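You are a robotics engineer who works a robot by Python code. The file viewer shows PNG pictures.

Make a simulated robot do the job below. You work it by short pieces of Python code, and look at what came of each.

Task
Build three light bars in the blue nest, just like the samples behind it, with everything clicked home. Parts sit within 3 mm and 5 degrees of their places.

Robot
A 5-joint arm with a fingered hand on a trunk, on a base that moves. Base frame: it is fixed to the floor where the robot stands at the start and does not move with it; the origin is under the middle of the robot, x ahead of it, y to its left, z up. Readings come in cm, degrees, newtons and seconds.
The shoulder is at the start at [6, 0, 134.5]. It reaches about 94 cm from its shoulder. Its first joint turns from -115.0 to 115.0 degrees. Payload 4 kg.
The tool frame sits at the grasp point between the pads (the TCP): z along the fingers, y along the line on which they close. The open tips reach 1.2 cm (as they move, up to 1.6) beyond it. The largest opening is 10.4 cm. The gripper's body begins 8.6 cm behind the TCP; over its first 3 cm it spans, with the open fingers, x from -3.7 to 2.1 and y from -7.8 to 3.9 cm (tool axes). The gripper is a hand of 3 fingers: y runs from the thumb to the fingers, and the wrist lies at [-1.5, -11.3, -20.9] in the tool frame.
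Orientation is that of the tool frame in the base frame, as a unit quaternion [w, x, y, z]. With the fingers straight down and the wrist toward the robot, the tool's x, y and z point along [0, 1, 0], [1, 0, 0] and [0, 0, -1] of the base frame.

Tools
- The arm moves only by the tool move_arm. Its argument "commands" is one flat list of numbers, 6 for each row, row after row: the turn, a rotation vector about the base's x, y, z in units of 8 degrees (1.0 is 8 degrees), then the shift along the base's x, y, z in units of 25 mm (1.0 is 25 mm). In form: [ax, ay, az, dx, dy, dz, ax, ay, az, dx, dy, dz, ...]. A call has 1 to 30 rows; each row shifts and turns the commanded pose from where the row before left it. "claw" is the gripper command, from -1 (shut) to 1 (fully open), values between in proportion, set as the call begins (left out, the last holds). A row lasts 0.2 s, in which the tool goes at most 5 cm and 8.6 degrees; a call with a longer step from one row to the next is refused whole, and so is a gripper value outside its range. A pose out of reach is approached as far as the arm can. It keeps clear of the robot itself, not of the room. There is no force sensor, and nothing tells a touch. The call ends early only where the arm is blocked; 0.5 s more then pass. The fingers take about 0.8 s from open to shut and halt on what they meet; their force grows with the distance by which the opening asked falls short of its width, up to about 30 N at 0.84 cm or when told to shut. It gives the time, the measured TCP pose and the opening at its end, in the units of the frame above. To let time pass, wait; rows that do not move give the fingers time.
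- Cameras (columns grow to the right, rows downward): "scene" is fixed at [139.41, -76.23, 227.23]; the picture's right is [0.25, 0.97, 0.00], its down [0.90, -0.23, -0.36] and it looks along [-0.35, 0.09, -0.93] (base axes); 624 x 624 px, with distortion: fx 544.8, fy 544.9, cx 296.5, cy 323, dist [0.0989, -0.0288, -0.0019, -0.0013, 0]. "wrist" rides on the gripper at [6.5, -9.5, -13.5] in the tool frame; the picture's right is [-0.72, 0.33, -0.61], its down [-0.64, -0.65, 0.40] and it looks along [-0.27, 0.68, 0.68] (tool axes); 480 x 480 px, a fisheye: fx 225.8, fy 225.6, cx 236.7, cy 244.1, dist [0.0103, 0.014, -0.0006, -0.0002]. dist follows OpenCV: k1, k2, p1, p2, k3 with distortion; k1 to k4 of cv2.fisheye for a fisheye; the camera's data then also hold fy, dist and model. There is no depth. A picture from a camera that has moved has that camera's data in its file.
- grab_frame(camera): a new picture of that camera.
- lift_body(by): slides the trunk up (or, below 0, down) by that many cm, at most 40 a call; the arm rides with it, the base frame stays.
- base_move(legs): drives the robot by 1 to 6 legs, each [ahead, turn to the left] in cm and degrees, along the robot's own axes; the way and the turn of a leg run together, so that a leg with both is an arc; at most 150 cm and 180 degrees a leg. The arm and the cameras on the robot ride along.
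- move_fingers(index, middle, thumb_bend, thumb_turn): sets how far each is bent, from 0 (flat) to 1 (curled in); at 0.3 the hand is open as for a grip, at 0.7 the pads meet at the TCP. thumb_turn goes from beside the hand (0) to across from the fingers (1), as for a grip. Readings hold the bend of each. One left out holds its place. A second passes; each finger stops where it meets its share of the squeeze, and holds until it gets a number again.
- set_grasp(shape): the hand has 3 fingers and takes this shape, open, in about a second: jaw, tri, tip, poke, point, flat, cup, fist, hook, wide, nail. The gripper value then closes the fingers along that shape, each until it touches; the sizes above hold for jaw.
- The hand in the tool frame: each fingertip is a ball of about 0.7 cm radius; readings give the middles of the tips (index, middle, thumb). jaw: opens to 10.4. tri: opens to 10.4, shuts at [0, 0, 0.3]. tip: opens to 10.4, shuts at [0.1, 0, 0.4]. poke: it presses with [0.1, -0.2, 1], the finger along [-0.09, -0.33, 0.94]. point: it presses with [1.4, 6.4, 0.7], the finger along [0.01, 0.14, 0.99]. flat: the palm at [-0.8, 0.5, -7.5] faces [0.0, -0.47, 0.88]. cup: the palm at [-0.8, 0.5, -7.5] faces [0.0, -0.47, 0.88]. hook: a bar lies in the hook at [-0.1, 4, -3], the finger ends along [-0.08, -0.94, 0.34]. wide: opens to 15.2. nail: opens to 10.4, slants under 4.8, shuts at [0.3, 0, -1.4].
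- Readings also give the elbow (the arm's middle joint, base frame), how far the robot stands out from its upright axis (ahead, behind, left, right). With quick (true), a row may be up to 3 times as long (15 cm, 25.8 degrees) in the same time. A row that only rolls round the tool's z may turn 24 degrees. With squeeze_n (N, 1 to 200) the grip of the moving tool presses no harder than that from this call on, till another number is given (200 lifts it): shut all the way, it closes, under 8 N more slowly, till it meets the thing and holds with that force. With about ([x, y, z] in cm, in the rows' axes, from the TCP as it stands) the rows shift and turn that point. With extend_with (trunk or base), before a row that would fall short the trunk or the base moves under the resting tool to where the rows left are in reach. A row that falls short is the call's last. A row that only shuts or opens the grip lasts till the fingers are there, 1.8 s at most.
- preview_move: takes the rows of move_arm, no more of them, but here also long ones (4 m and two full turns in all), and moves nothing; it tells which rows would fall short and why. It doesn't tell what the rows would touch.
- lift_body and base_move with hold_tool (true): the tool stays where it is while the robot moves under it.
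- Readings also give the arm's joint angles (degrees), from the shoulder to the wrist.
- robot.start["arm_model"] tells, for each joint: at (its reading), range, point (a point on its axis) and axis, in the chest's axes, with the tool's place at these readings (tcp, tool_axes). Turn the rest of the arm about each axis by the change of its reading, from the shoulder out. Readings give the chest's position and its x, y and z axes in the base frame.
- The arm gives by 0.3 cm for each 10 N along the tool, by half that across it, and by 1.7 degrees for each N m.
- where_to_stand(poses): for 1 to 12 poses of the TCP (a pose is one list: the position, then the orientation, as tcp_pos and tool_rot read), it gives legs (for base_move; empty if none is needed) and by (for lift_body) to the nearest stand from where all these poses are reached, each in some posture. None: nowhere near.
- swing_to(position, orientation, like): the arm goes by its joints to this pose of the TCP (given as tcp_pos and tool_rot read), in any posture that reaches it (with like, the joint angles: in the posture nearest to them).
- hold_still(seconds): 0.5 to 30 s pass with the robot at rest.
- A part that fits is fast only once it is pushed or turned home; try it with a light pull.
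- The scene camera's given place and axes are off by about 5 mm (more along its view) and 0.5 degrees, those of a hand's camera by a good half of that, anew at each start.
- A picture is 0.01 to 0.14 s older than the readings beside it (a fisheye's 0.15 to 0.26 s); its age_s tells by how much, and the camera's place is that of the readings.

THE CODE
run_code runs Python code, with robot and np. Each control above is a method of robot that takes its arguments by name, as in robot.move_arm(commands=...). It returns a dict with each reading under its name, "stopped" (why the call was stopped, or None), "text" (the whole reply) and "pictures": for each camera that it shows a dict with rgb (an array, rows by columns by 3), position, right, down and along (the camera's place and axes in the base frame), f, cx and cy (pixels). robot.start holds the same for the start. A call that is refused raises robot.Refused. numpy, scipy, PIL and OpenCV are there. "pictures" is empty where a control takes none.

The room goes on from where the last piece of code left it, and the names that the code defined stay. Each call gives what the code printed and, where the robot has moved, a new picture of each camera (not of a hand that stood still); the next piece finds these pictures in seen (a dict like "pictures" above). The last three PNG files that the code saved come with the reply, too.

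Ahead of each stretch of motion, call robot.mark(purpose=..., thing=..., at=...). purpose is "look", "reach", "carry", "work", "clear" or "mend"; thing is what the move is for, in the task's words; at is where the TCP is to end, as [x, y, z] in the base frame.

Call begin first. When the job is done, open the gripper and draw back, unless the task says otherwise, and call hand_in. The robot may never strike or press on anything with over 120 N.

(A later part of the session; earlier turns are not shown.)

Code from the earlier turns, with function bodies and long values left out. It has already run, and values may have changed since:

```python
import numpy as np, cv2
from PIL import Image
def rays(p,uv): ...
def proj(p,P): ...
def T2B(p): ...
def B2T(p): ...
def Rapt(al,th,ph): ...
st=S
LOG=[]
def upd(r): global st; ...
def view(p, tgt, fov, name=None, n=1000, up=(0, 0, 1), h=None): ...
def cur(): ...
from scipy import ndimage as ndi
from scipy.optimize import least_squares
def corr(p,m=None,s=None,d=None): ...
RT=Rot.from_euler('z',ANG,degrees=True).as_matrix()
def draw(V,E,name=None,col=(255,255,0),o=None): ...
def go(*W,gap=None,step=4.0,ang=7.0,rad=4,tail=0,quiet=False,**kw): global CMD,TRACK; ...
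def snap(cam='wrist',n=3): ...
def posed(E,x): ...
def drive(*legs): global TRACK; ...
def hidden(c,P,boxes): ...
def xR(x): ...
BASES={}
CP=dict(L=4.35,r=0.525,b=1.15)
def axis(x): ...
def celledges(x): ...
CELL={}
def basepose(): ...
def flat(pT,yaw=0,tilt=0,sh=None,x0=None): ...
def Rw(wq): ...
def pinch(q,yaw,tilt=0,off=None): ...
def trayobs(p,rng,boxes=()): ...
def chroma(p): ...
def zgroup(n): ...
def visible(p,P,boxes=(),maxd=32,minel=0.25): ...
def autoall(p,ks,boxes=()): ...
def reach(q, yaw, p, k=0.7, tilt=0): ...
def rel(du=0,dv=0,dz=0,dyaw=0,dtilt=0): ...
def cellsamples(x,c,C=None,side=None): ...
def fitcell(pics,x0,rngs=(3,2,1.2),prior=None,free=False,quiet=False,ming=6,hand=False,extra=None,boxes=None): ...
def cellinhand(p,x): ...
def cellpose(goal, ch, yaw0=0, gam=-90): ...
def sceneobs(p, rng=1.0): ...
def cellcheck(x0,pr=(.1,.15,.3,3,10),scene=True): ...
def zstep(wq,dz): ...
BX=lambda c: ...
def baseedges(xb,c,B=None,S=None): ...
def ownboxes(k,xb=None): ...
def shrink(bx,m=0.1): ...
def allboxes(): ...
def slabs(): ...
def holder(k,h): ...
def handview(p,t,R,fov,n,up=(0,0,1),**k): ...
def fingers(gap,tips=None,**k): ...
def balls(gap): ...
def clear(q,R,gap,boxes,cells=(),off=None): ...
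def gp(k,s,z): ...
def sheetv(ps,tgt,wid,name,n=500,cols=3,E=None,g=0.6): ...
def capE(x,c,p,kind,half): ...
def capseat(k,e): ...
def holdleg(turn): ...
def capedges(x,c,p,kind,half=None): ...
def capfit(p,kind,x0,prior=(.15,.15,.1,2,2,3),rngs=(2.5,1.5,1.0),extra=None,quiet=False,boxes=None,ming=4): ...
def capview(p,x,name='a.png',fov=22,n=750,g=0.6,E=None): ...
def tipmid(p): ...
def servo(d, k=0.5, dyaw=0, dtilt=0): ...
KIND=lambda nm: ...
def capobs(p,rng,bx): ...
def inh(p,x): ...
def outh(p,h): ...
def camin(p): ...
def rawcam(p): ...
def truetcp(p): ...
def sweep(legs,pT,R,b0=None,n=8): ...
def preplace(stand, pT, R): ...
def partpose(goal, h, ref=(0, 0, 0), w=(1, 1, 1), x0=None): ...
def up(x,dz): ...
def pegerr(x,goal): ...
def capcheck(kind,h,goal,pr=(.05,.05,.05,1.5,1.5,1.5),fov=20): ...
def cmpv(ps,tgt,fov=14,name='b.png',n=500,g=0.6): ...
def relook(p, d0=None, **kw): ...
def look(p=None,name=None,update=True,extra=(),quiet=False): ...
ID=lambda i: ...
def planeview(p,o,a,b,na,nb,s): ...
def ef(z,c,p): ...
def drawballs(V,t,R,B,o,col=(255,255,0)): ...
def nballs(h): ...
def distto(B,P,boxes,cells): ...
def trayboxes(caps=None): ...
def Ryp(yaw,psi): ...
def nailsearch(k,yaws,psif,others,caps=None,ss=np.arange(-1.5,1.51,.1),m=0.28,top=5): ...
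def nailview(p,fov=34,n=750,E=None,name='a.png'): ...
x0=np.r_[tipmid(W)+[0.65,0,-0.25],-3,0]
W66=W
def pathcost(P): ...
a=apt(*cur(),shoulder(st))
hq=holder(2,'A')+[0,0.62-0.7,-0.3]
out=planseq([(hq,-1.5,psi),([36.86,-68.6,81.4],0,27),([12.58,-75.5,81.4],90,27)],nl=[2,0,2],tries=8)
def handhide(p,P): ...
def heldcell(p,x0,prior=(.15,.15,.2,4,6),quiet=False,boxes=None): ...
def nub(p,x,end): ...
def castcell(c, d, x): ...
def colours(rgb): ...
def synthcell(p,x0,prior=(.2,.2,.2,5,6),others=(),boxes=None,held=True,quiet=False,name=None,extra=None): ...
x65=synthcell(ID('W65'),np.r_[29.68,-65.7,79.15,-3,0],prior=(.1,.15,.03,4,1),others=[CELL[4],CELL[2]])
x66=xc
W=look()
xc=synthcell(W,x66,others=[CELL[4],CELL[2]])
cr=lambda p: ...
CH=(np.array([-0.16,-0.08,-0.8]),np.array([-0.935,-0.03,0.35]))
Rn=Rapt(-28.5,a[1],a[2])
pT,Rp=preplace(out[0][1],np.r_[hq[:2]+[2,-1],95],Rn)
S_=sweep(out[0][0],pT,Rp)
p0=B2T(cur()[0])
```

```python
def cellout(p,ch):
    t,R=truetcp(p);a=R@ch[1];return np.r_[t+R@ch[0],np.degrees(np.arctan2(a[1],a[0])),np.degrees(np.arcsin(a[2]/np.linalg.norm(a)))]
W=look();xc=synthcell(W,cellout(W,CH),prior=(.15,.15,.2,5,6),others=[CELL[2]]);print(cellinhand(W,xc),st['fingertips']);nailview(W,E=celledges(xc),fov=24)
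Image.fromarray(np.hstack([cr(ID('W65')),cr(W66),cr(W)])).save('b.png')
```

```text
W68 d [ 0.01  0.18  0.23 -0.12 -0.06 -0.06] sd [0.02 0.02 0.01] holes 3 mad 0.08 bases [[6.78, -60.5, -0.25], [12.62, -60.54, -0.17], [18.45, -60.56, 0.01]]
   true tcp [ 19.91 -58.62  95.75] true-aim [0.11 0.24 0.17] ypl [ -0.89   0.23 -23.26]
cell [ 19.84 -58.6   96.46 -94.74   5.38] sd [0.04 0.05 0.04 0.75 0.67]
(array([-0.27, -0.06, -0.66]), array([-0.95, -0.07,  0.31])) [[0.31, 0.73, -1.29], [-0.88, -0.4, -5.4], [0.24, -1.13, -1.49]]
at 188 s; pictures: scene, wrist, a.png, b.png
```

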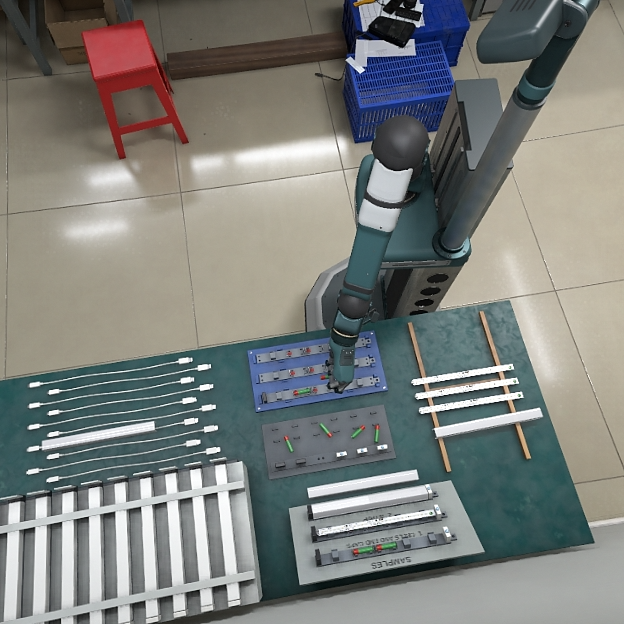

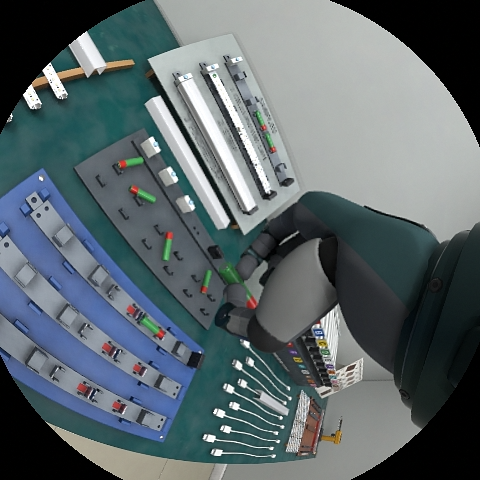

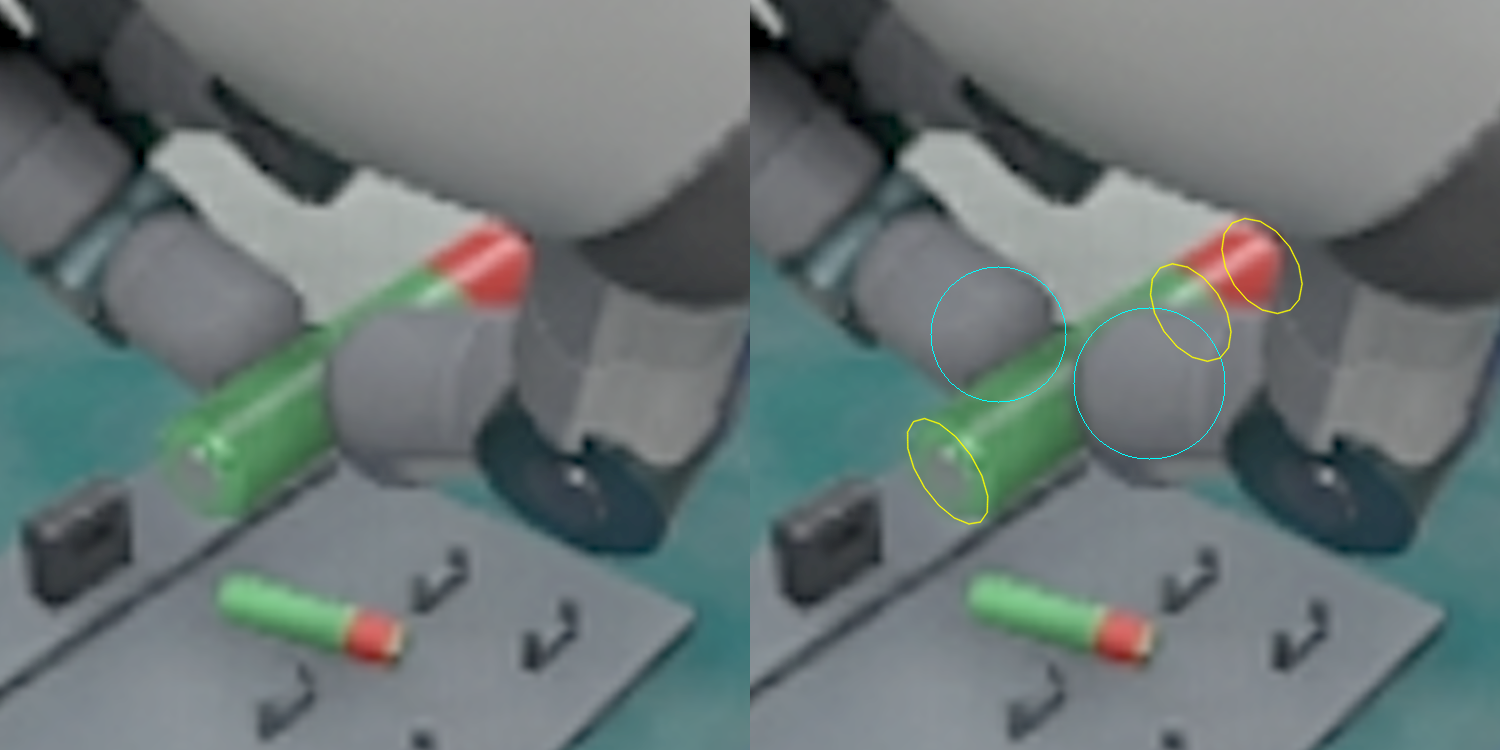

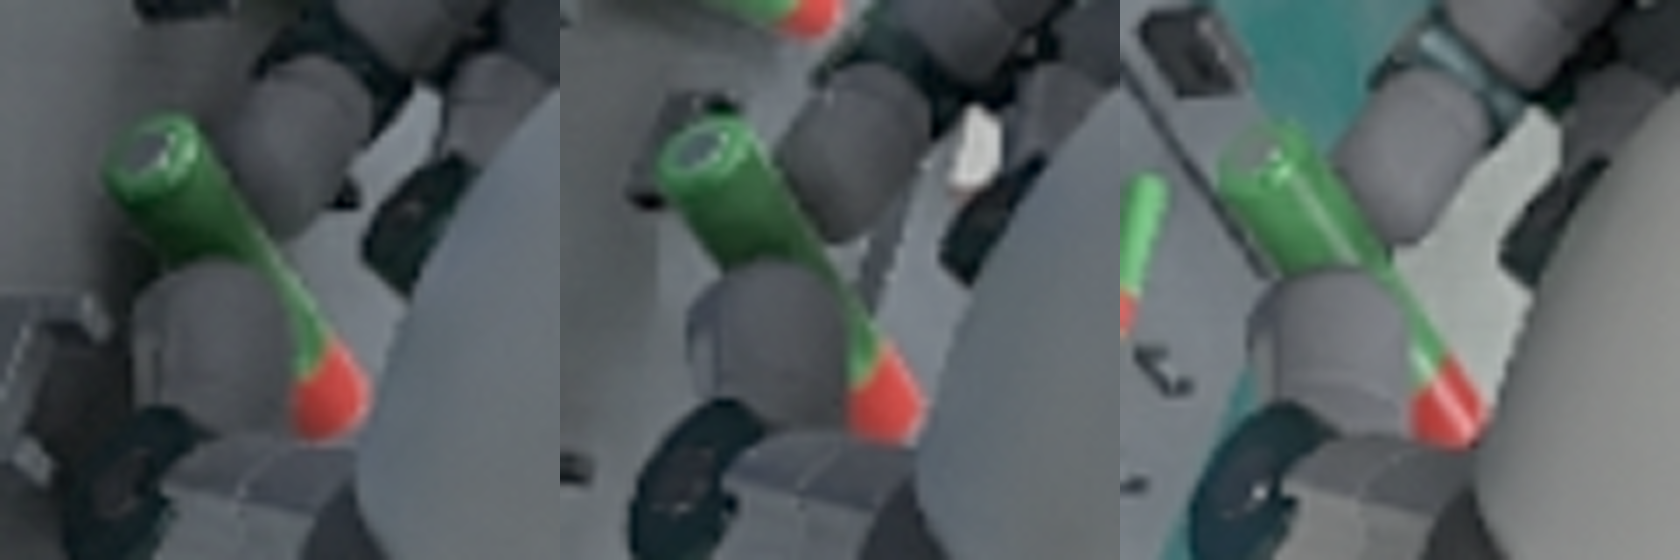

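```python
def cellplace(goal,ch,x0,gam=-90,w=(1,.6,.5),tilt=0):
    p=np.array(goal,float);z=np.array(x0,float)
    for i in range(3):
        def f(z):
            R=Rw(np.r_[p,z]);a=R@ch[1];a=a/np.linalg.norm(a);return np.array([(np.degrees(np.arctan2(a[1],a[0]))-gam+180)%360-180,np.degrees(np.arcsin(a[2])),np.degrees(np.arcsin(R[2,1]))-tilt])*w
        s=least_squares(f,z);z=s.x;p=goal-Rw(np.r_[p,z])@ch[0]
    print('yaw, pitch, tilt off',s.fun/w);return list(np.r_[p,z])
CH=(np.array([-0.2,-0.1,-0.8]),np.array([-0.935,-0.025,0.355]))
g=holder(2,'A');wq=cellplace(g+[0,0,2.05],CH,a[1:3]);wq[:3]=list(np.array(wq[:3])-[0.1,0.2,0.15])
go(zstep(wq,4),wq,rad=3,tail=2)
def holdview(p,x,k,h,fov=26):
    c=holder(k,h);E=np.r_[celledges(x),posed(np.array([[[-.6,s*2.31,1.0],[.6,s*2.31,1.0]] for s in(-1,1)]+[[[0,s*2.31,0],[0,s*2.31,1.0]] for s in(-1,1)]),np.r_[c,BASES[k][3:]])]
    nailview(p,E=E,fov=fov);print('cell - holder',x[:3]-c,'yaw,pitch',x[3:],'gap',st['finger_gap'])
W=look();xc=synthcell(W,cellout(W,CH),prior=(.06,.06,.06,1,1),others=[np.r_[holder(2,'B')+[0,0,.56],-90,0]]);holdview(W,xc,2,'A');print(cellinhand(W,xc))
```

```text
yaw, pitch, tilt off [-1.12  3.43 -3.04]
t 189.9 tcp [ 18.06 -60.14  80.44] yaw,tilt,lean [ -0.23  -3.17 -24.03] gap 0.57 rows 7 err [-0.34 -0.06 -0.07] rot [ 0.13  0.13 -0.12]
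W69 d [ 0.04  0.11 -0.05  0.05 -0.02  0.02] sd [0.   0.01 0.  ] holes 8 mad 0.09 bases [[6.79, -60.5, -0.35], [12.6, -60.55, -0.11], [18.42, -60.57, 0.07]]
   true tcp [ 18.27 -59.98  80.48] true-aim [-0.14  0.1  -0.03] ypl [ -0.24  -3.01 -24.09]
cell [ 18.22 -59.96  81.18 -92.22   4.51] sd [0.03 0.03 0.03 0.52 0.48]
cell - holder [-0.21 -0.21  1.75] yaw,pitch [-92.22   4.51] gap 0.57
(array([-0.27, -0.08, -0.65]), array([-0.94, -0.04,  0.34]))
at 190 s; pictures: scene, wrist, a.png
```

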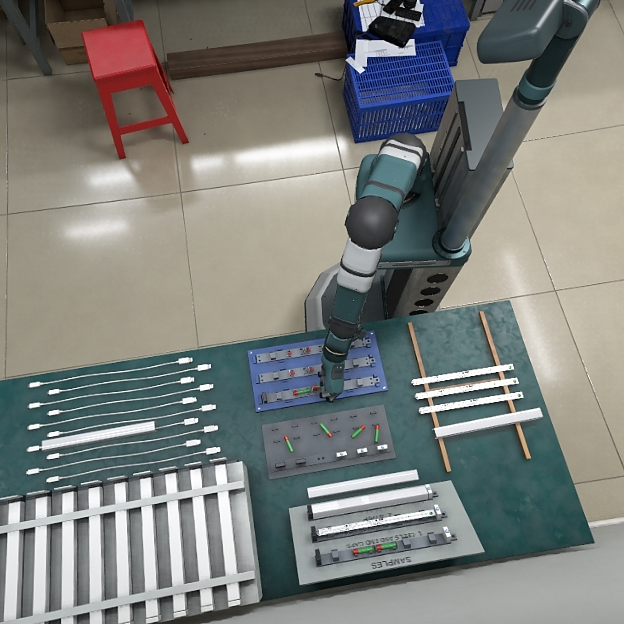

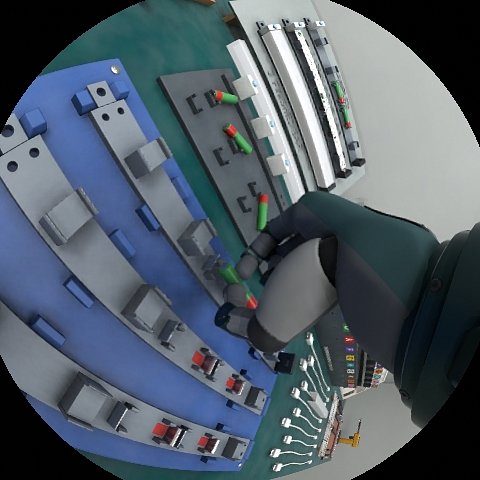

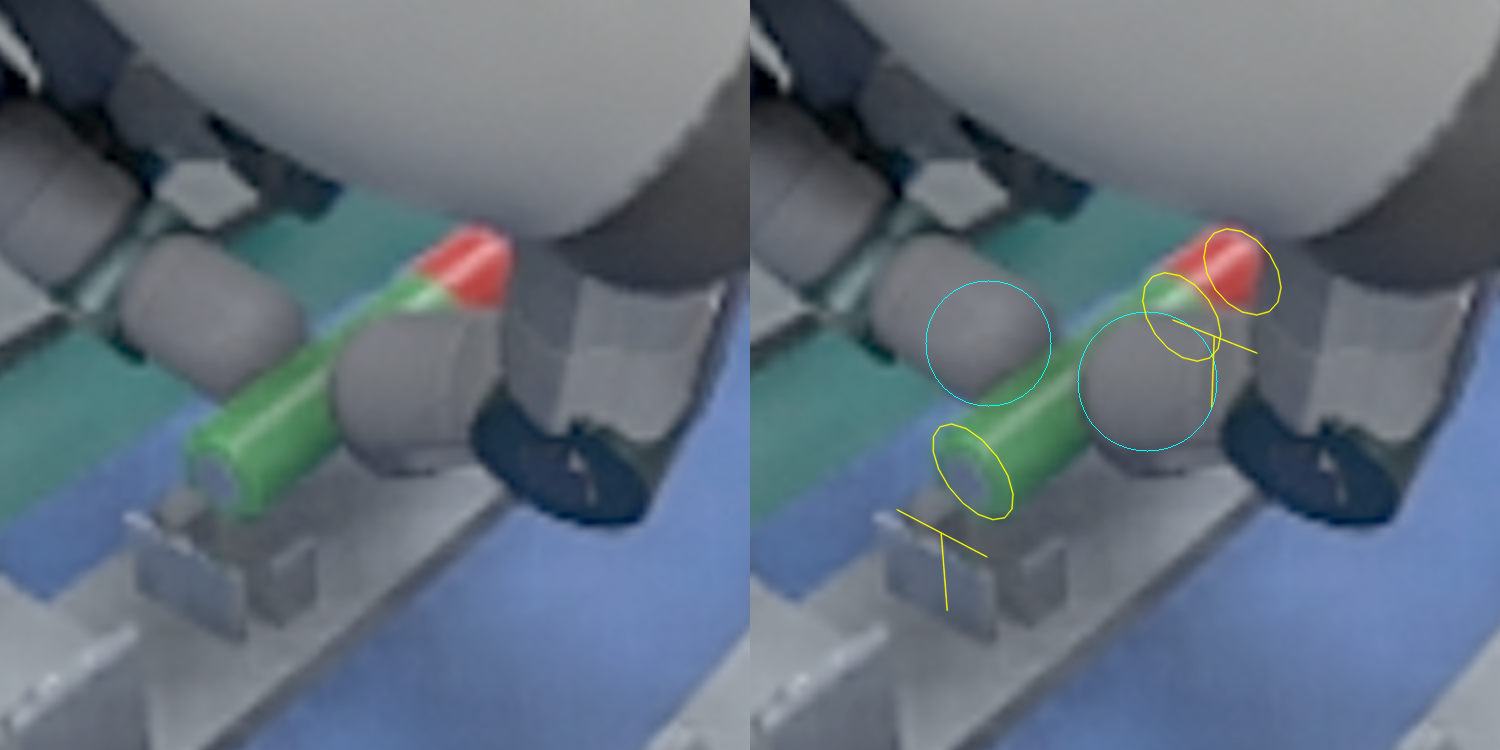

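```python
s=snap('scene');cB=np.r_[holder(2,'B')+[0,0,.56],-90,0]
V=view(corr(s),holder(2,'A')+[0,-2.5,1],6,n=900,up=(1,0,0));o=V['rgb'].copy();draw(V,celledges(cB),o=o);draw(V,celledges(xc),o=o);Image.fromarray(np.hstack([V['rgb'],o])).save('a.png')
def redspot(s,x):
    c=x[:3]+axis(x)*(CP['L']/2-0.55);im=planeview(s,c+[-1.3,-1.3,0],[1,0,0],[0,1,0],2.6,2.6,20).astype(float);r=im[...,0]-im[...,1];w=np.clip(r-0.3*r.max(),0,None);Y,X=np.mgrid[:52,:52]
    return (np.array([(w*X).sum(),(w*Y).sum()])/w.sum()+.5)/20-1.3
print(redspot(s,cB),redspot(s,xc))
```

```text
[-0.   -0.23] [0.11 0.03]
at 190 s; pictures: a.png
```

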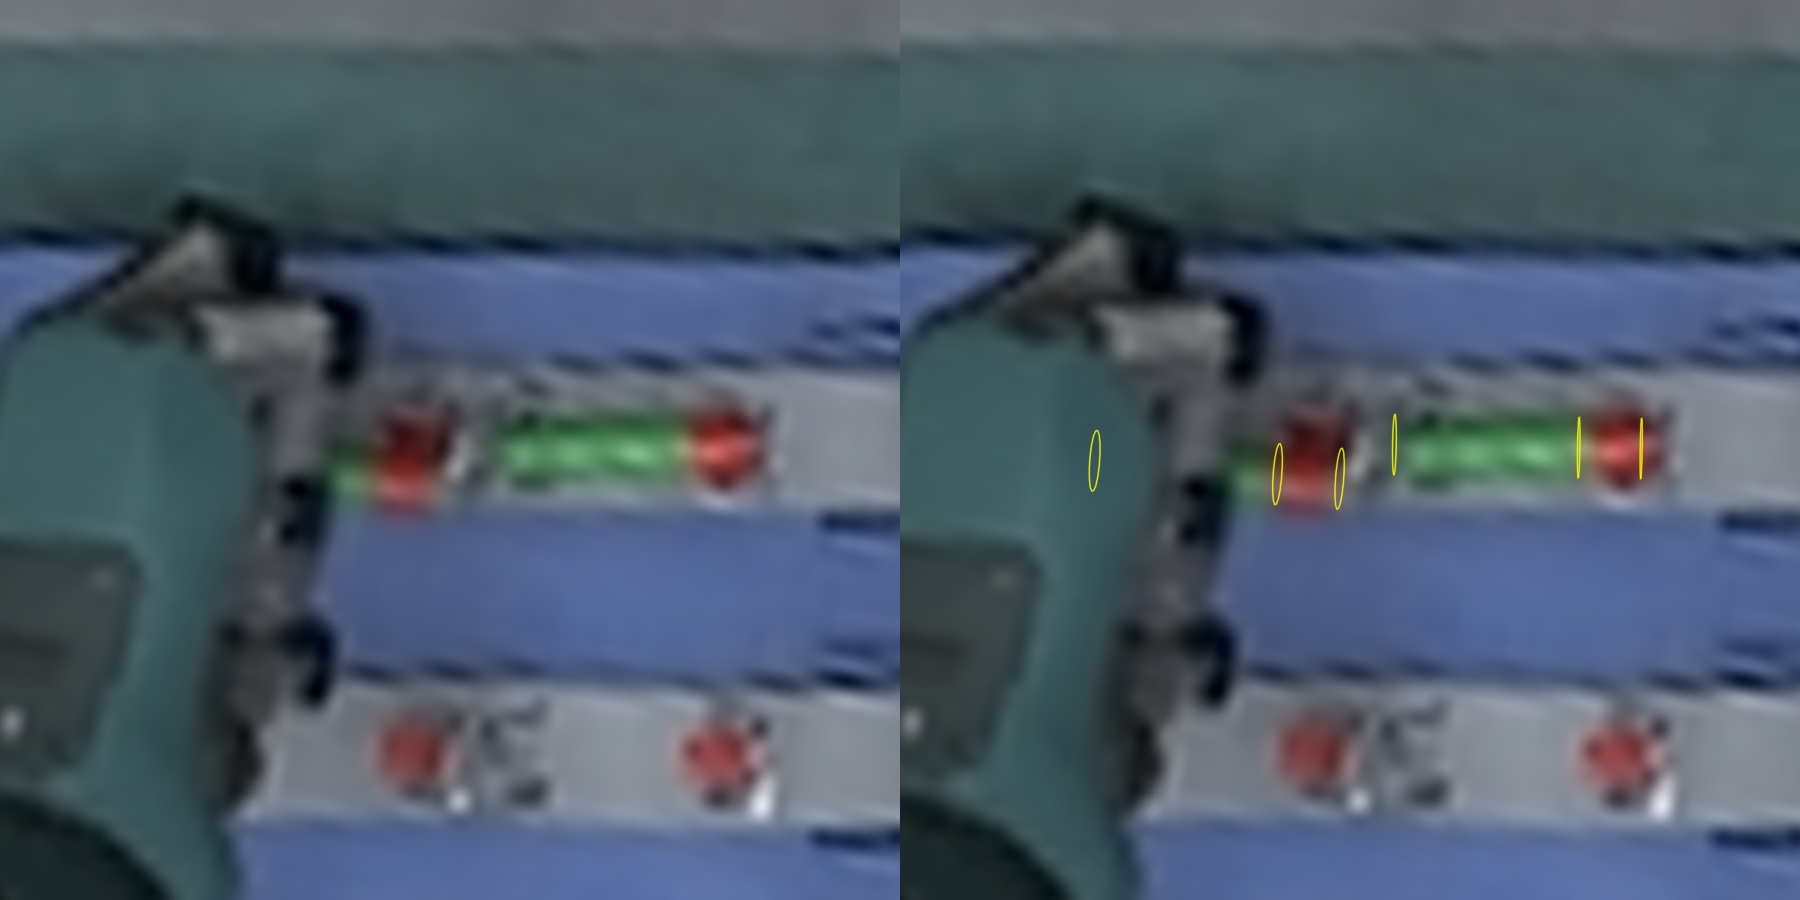

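```python
for i in ['W63','W66','W48','W68']:
    x=synthcell(ID(i),cB,prior=(.03,.3,.15,1,1),held=False,quiet=True,boxes=BX(holder(2,'B')));print(i,x[:3]-holder(2,'B'),x[3:])
V=view(corr(ID('W66')),cB[:3],28,n=1000,h=600);o=V['rgb'].copy();c=holder(2,'B')
draw(V,np.r_[celledges(cB),posed(np.array([[[-.6,s*2.31,1.0],[.6,s*2.31,1.0]] for s in(-1,1)]),np.r_[c,0,0,0])],o=o);Image.fromarray(np.vstack([V['rgb'],o])).save('a.png')
```

```text
W63 [-0.01 -0.03  0.71] [-88.    -3.68]
W66 [-0.02 -0.02  0.7 ] [-87.95  -3.58]
W48 [-0.02  0.05  0.73] [-88.03  -1.38]
W68 [ 0.01 -0.02  0.6 ] [-89.58   0.3 ]
at 190 s; pictures: a.png
```

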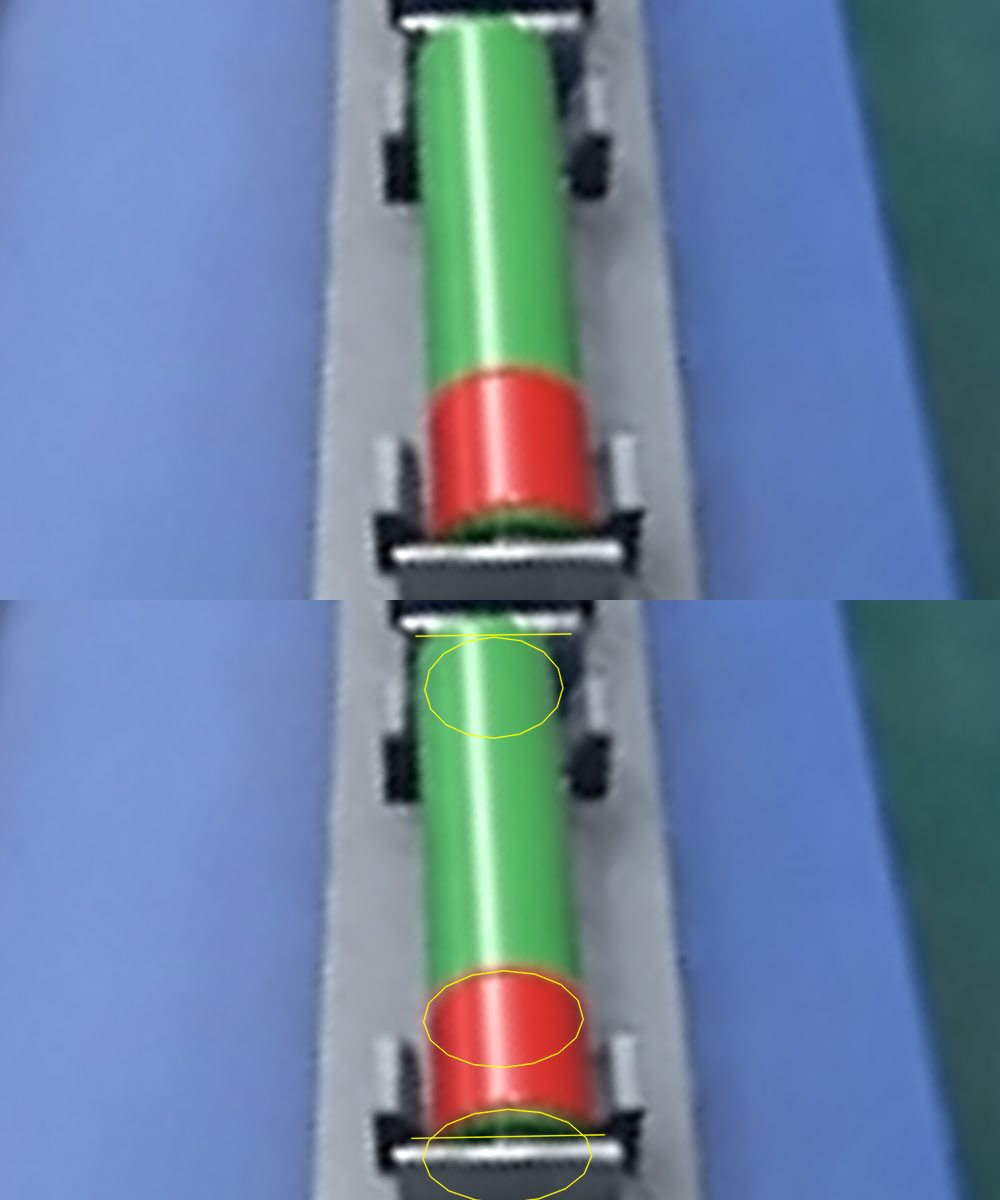

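```python
c=holder(2,'B');E=np.r_[celledges(cB),posed(np.array([[[-.6,s*2.31,1.0],[.6,s*2.31,1.0]] for s in(-1,1)]),np.r_[c,0,0,0])]
sheetv([ID(i) for i in ['W37','W48','W52','W62','W64','W68']],cB[:3],7,'a.png',g=0.8)
sheetv([ID(i) for i in ['W37','W48','W52','W62','W64','W68']],cB[:3],7,'b.png',g=0.8,E=E)
```

```text
at 190 s; pictures: a.png, b.png
```

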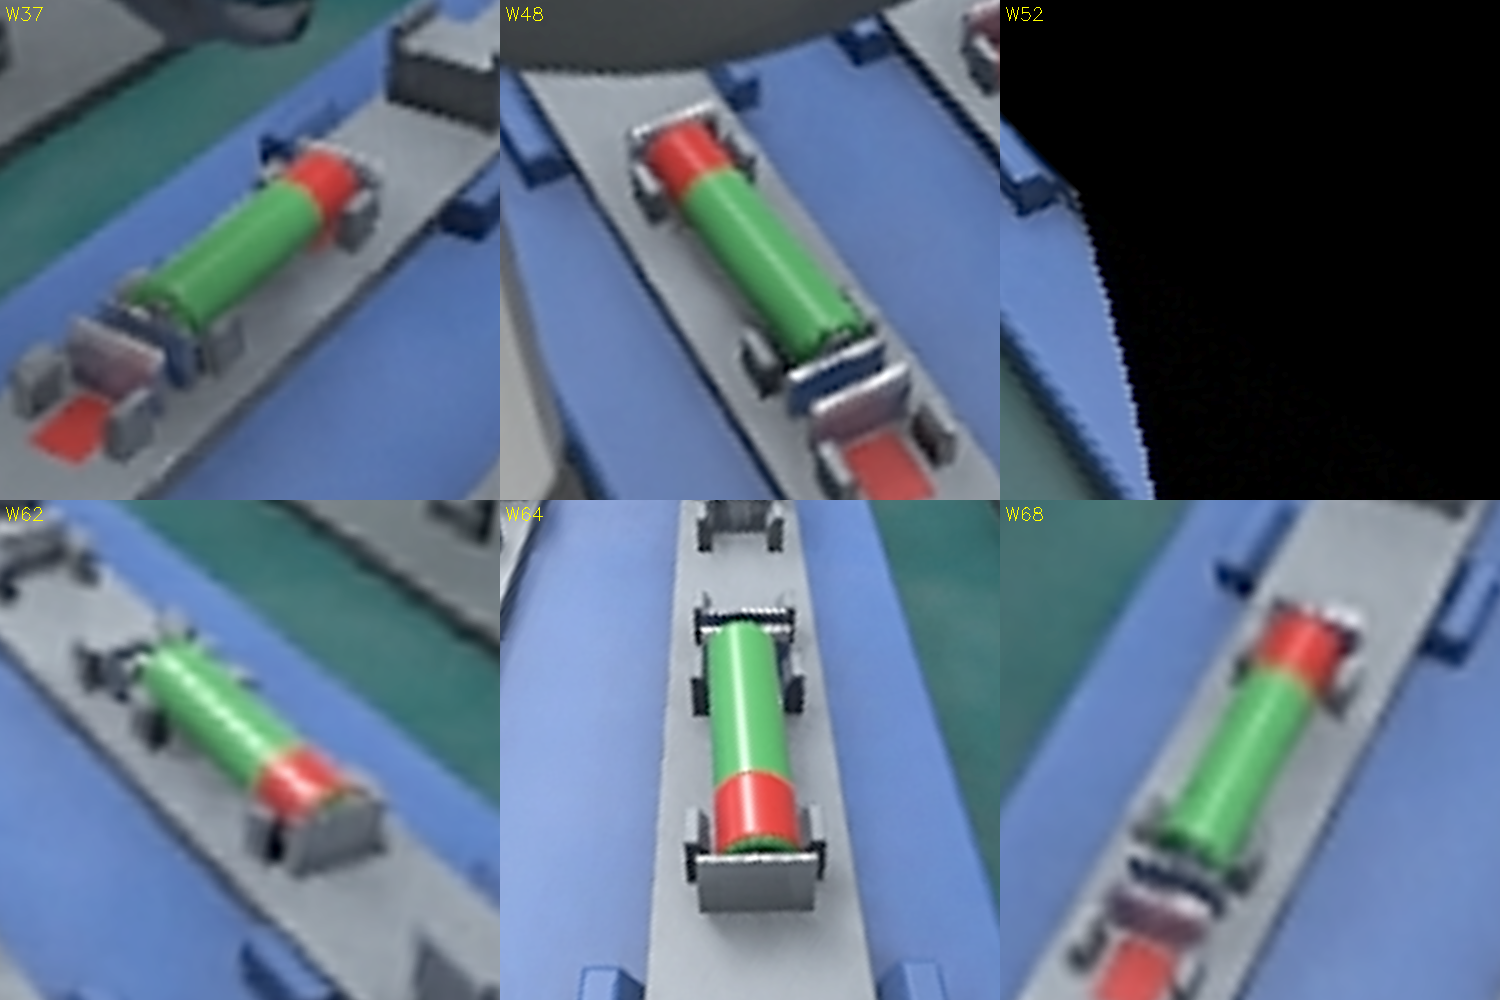

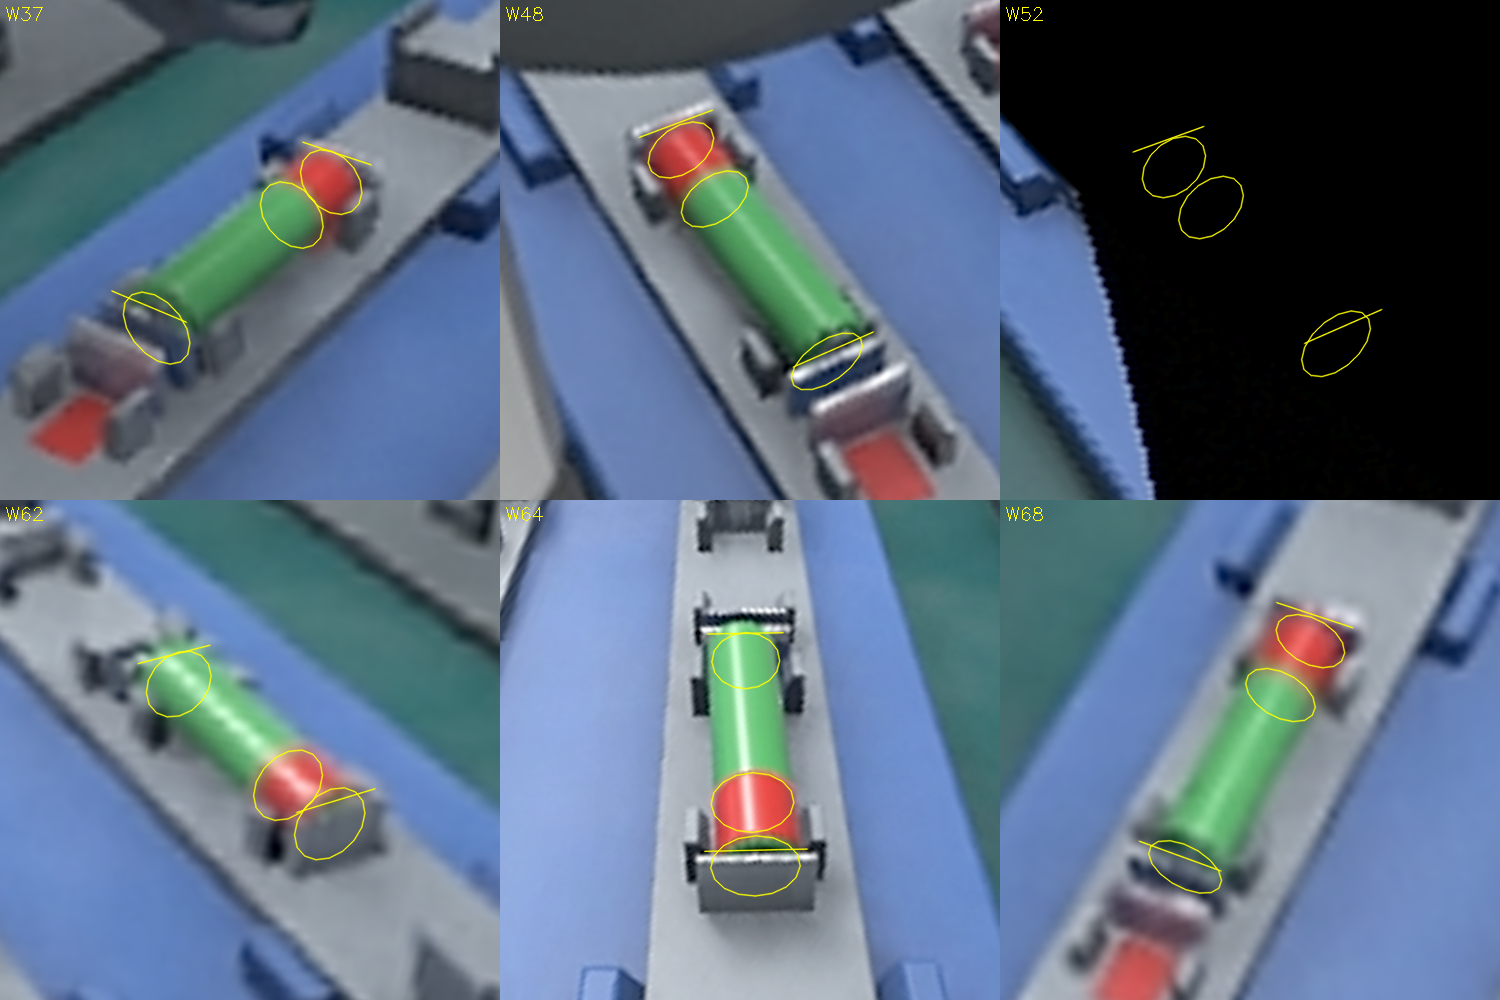

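```python
bx=[(c+[-.75,2.31,0],c+[.75,2.45,1.0]),(c+[-.75,-2.45,0],c+[.75,-2.31,1.0])]+[(c+[a*.78-.13,s*1.7-.3,0],c+[a*.78+.13,s*1.7+.3,.7]) for a in(-1,1) for s in(-1,1)]
for ids in (['W37','W39','W42','W48'],['W62','W63','W64','W66','W68','W53']):
    x=fitcell([ID(i) for i in ids],cB,rngs=(2,1.5,1.2),boxes=bx);print(x[:3]-c)
x=fitcell([ID(i) for i in ['W37','W39','W42','W48','W62','W63','W64','W66','W68','W53']],cB,rngs=(2,1.5,1.2),boxes=bx,free=True);print(x[:3]-c)
for k in(2,4): x=fitcell([ID(i) for i in ['W39','W42','W48','W63','W64','W66','W68','W53']],CELL[k],rngs=(2,1.5,1.2),free=True,hand=True)
```

```text
cell [ 18.38 -65.12  80.13 -87.67  -0.77] sd [0.   0.01 0.01 0.22 0.39] n [29, 34, 27, 35] mad 0.32
[-0.05  0.06  0.7 ]
cell [ 18.4  -65.23  80.09 -87.19  -3.38] sd [0.   0.01 0.01 0.11 0.17] n [34, 37, 36, 40, 36, 33] mad 0.31
[-0.03 -0.05  0.66]
cell [ 18.41 -65.23  80.12 -87.55  -3.09   4.36   0.5    1.16] sd [0.   0.01 0.   0.09 0.18] n [33, 35, 28, 37, 33, 35, 36, 37, 36, 35] mad 0.21
[-0.03 -0.05  0.69]
cell [ 31.67 -71.04  79.11 193.62  -0.72   4.48   0.51   1.08] sd [0.01 0.   0.01 0.14 0.28] n [12, 16, 11, 34, 37, 36, 40, 38] mad 0.29
cell [ 29.67 -60.55  79.22  31.01  -0.28   4.43   0.51   1.16] sd [0.01 0.01 0.01 0.21 0.34] n [7, 10, 30, 19, 9, 34, 42, 38] mad 0.27
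at 190 s; pictures: none, as the robot has not moved
```

```python
print([p['id'] for p in LOG][25:45])
ps=[ID(i) for i in ['W30','W32','W34','W36','W37']]
for p in ps: print(p['id'],B2T(p['st']['tcp_pos']),p['st']['finger_gap'])
sheetv(ps+[ID('W69')],cB[:3]+[0,.5,0],6.5,'a.png',g=0.8)
sheetv(ps+[ID('W69')],cB[:3]+[0,.5,0],6.5,'b.png',g=0.8,E=celledges(x))
```

```text
['S26', 'W27', 'W28', 'W29', 'W30', 'S31', 'W32', 'S33', 'W34', 'S35', 'W36', 'W37', 'S38', 'W39', 'W40', 'W41', 'W42', 'W43', 'W44', 'W45']
W30 [ 18.5  -65.12  82.12] 0.41
W32 [ 18.58 -64.85  81.49] 0.08
W34 [ 18.28 -64.51  83.25] 0.0
W36 [ 18.78 -65.95  81.16] 0.09
W37 [ 18.5  -64.32  84.6 ] 0.0
at 190 s; pictures: a.png, b.png
```

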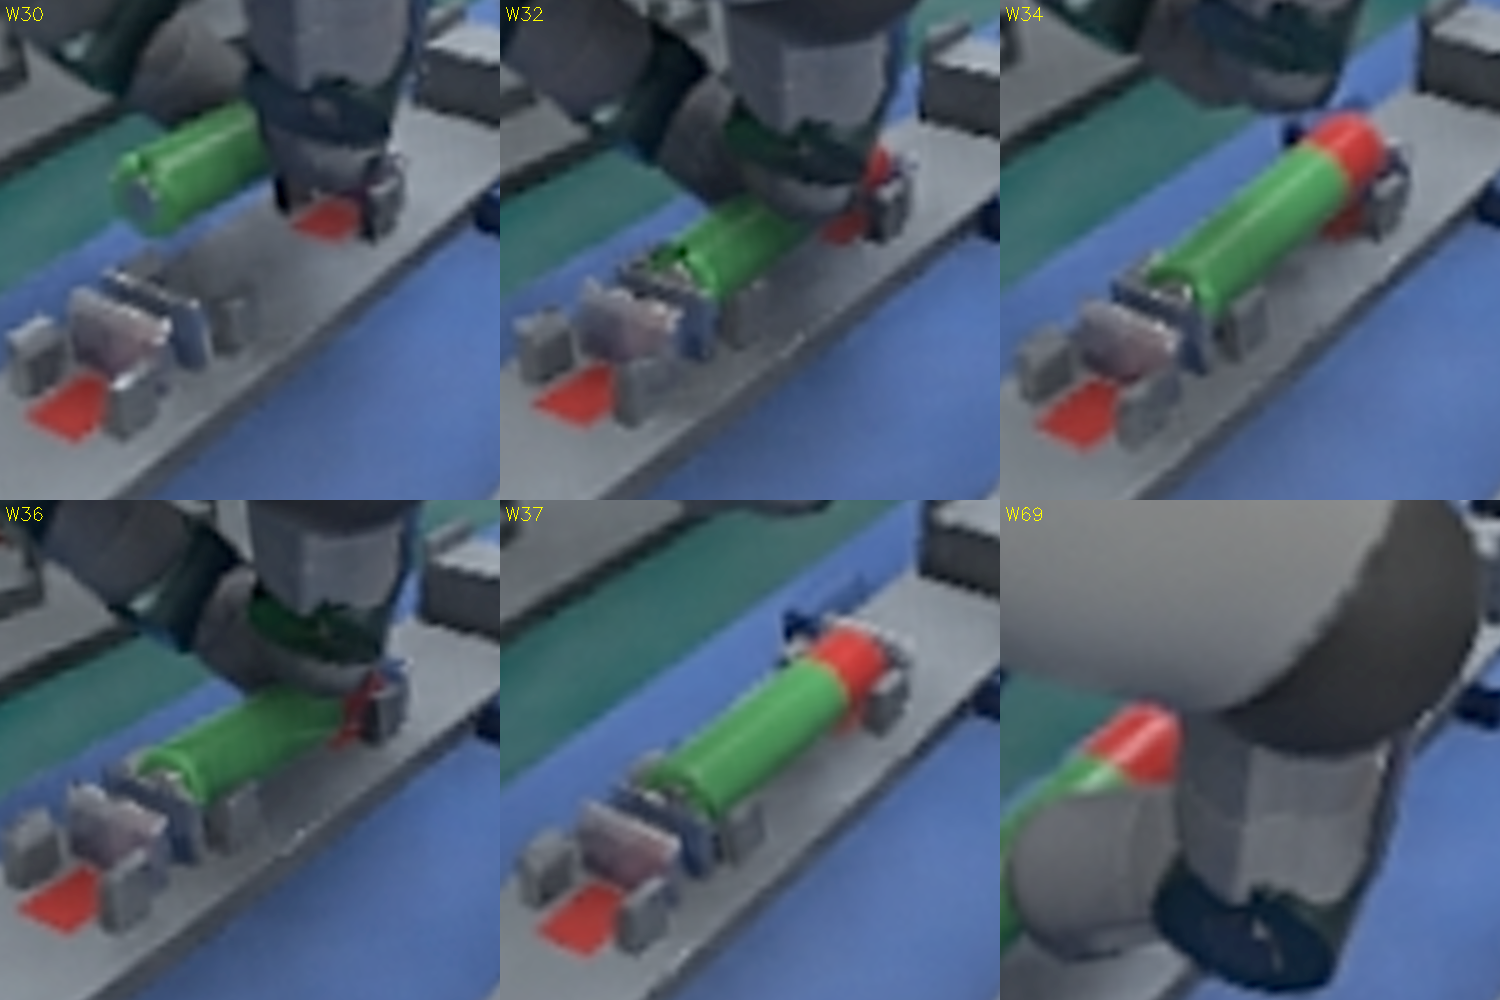

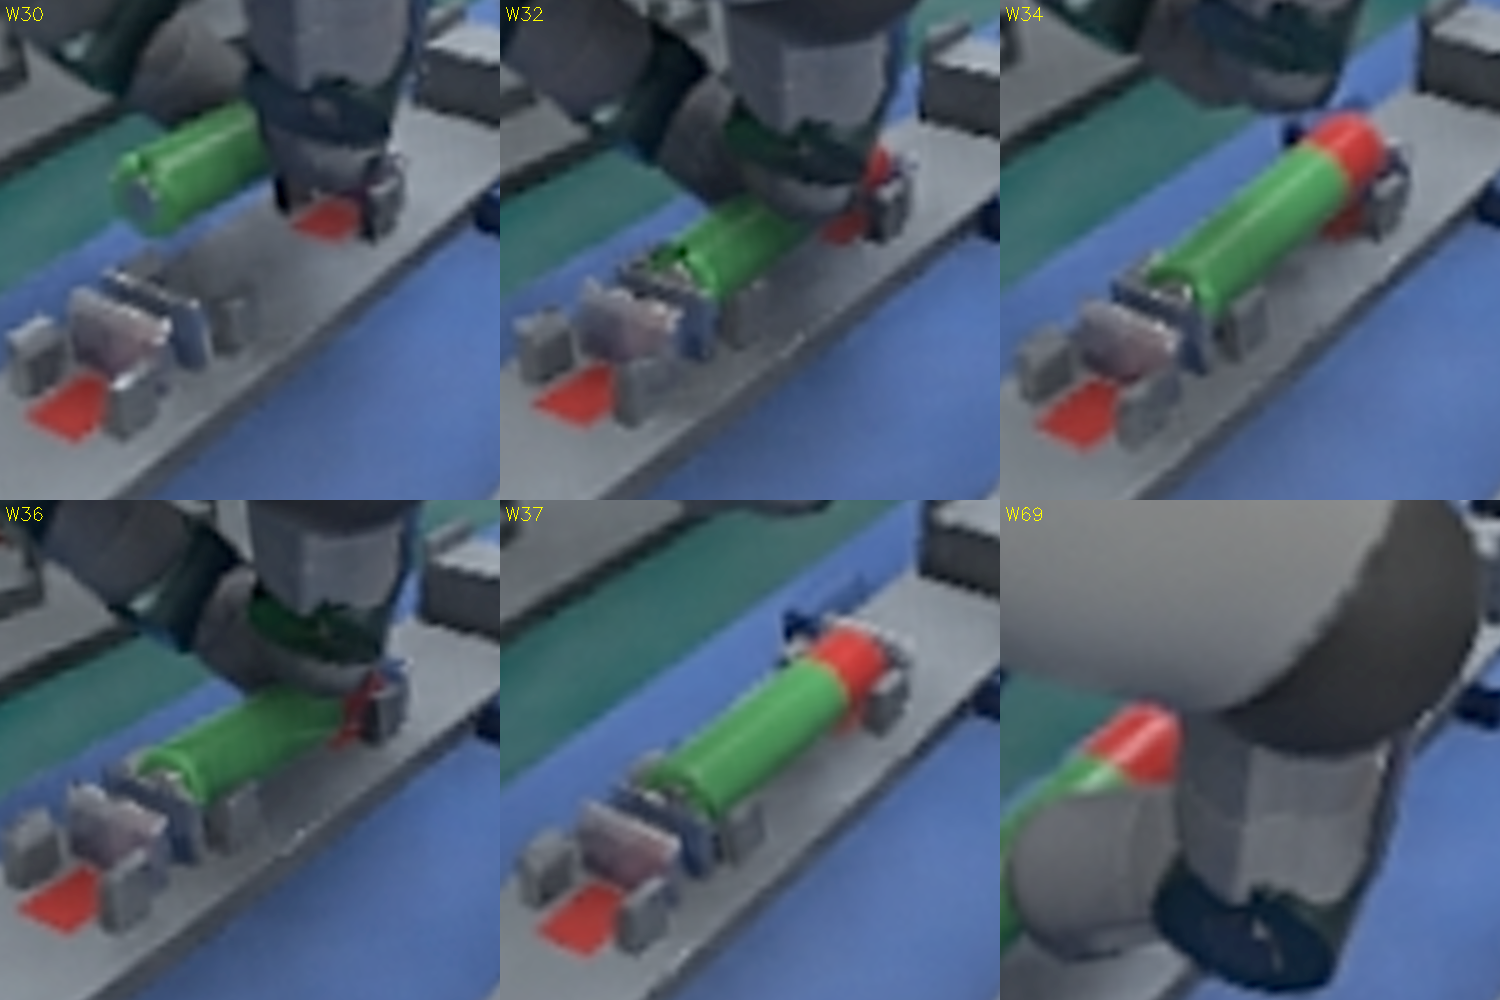

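```python
CP['r']=0.52
def rels(d,e=(0,0,0)): return rel(*(np.array(d)+e))
w1=rel(0.2,0.1,-0.3);w2=zstep(w1,-0.65)
go(w1,w2,step=0.35,rad=0.2,tail=2)
W=look();xc=synthcell(W,cellout(W,CH),prior=(.06,.06,.1,1,3),others=[cB],boxes=BX(holder(2,'A')));holdview(W,xc,2,'A');print(cellinhand(W,xc))
```

```text
t 191.5 tcp [ 18.63 -60.06  79.6 ] yaw,tilt,lean [ -0.13  -3.11 -23.93] gap 0.59 rows 6 err [ 0.03 -0.07  0.04] rot [ 0.07  0.07 -0.01]
W71 d [ 0.02 -0.05  0.05 -0.08 -0.12 -0.01] sd [0.   0.01 0.  ] holes 6 mad 0.09 bases [[6.79, -60.51, -0.22], [12.6, -60.55, -0.12], [18.47, -60.57, -0.07]]
   true tcp [ 18.69 -59.97  79.55] true-aim [0.1  0.01 0.01] ypl [ -0.14  -2.93 -23.96]
cell [ 18.63 -59.84  80.34 -92.17   7.9 ] sd [0.03 0.04 0.03 0.72 0.74]
cell - holder [ 0.17 -0.08  0.91] yaw,pitch [-92.17   7.9 ] gap 0.59
(array([-0.2 , -0.11, -0.77]), array([-0.96, -0.04,  0.28]))
at 191 s; pictures: scene, wrist, a.png
```

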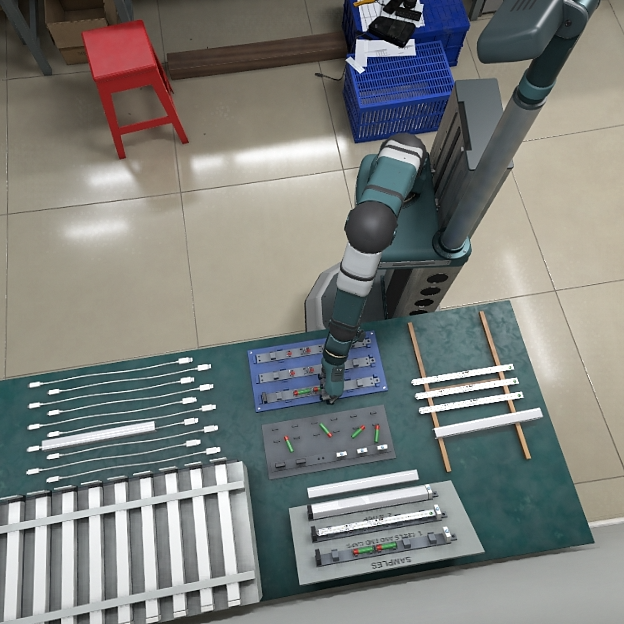

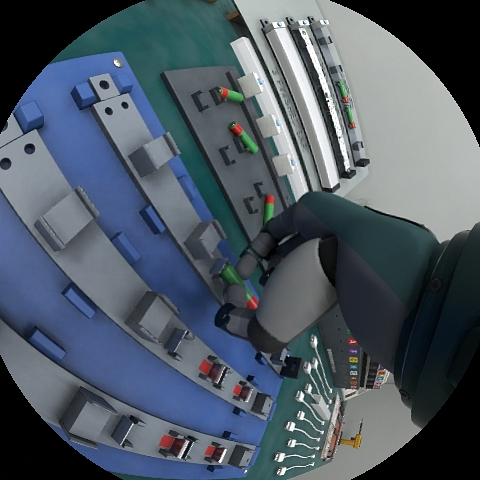

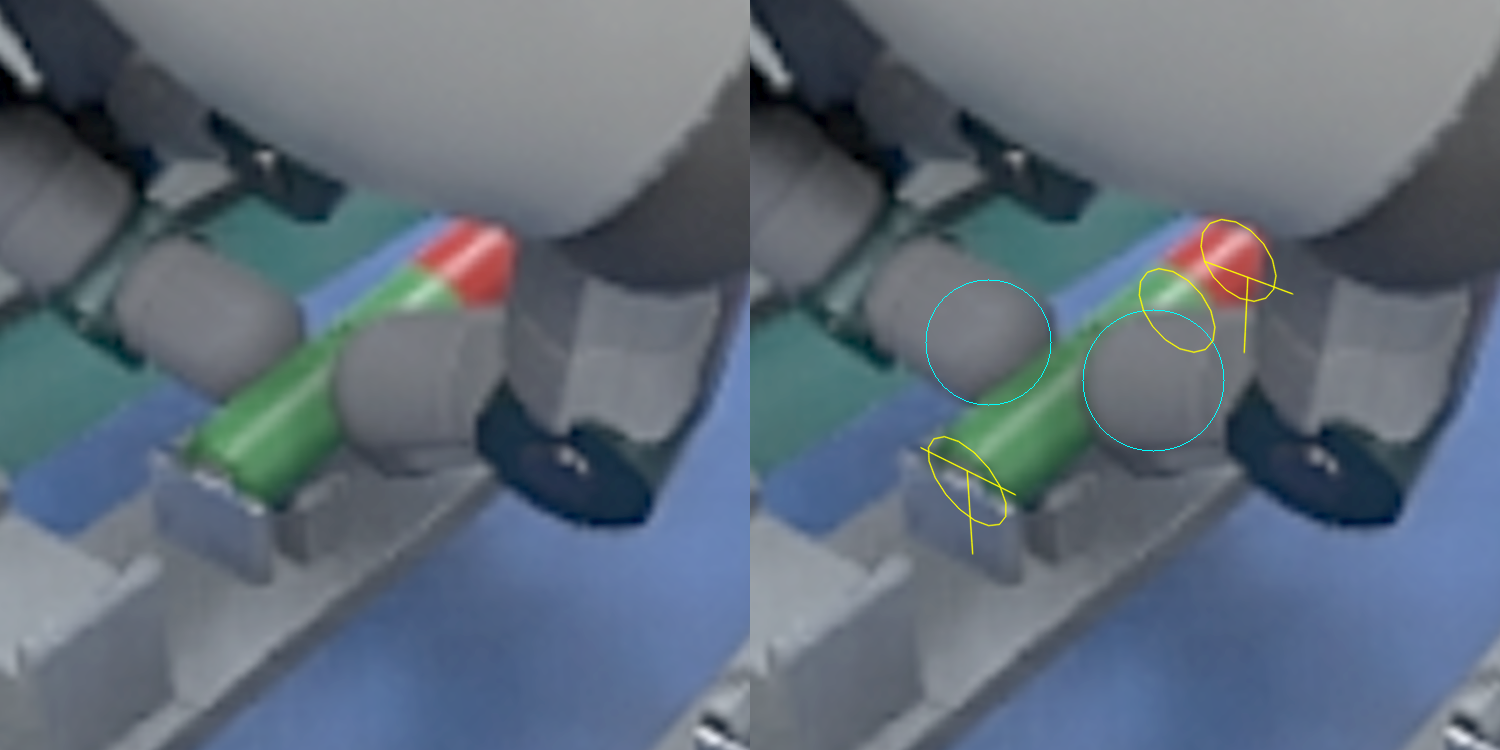

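```python
go(rel(-0.15,0.16,-0.05),tail=2)
W=look();xc=synthcell(W,cellout(W,CH),prior=(.06,.08,.1,1,3),others=[cB],boxes=BX(holder(2,'A')));holdview(W,xc,2,'A');print(cellinhand(W,xc))
s=snap('scene');V=view(corr(s),holder(2,'A')+[0,-2.5,1],6,'b.png',n=900,h=450,up=(1,0,0));print(redspot(s,cB),redspot(s,xc))
```

```text
t 192.3 tcp [ 18.44 -59.91  79.56] yaw,tilt,lean [ -0.13  -3.11 -23.93] gap 0.57 rows 3 err [-0.   -0.08  0.07] rot [ 0.01  0.07 -0.01]
W72 d [ 0.11  0.08  0.06 -0.05 -0.11  0.14] sd [0.   0.01 0.  ] holes 7 mad 0.08 bases [[6.79, -60.51, -0.21], [12.61, -60.55, -0.06], [18.41, -60.49, 0.0]]
   true tcp [ 18.56 -59.83  79.55] true-aim [ 0.11 -0.    0.06] ypl [ -0.11  -2.92 -23.93]
cell [ 18.5  -59.71  80.36 -91.88   8.21] sd [0.03 0.04 0.03 0.72 0.72]
cell - holder [0.07 0.01 0.93] yaw,pitch [-91.88   8.21] gap 0.57
(array([-0.21, -0.1 , -0.78]), array([-0.96, -0.04,  0.27]))
[-0.02 -0.14] [-0.01 -0.07]
at 192 s; pictures: scene, wrist, a.png, b.png
```

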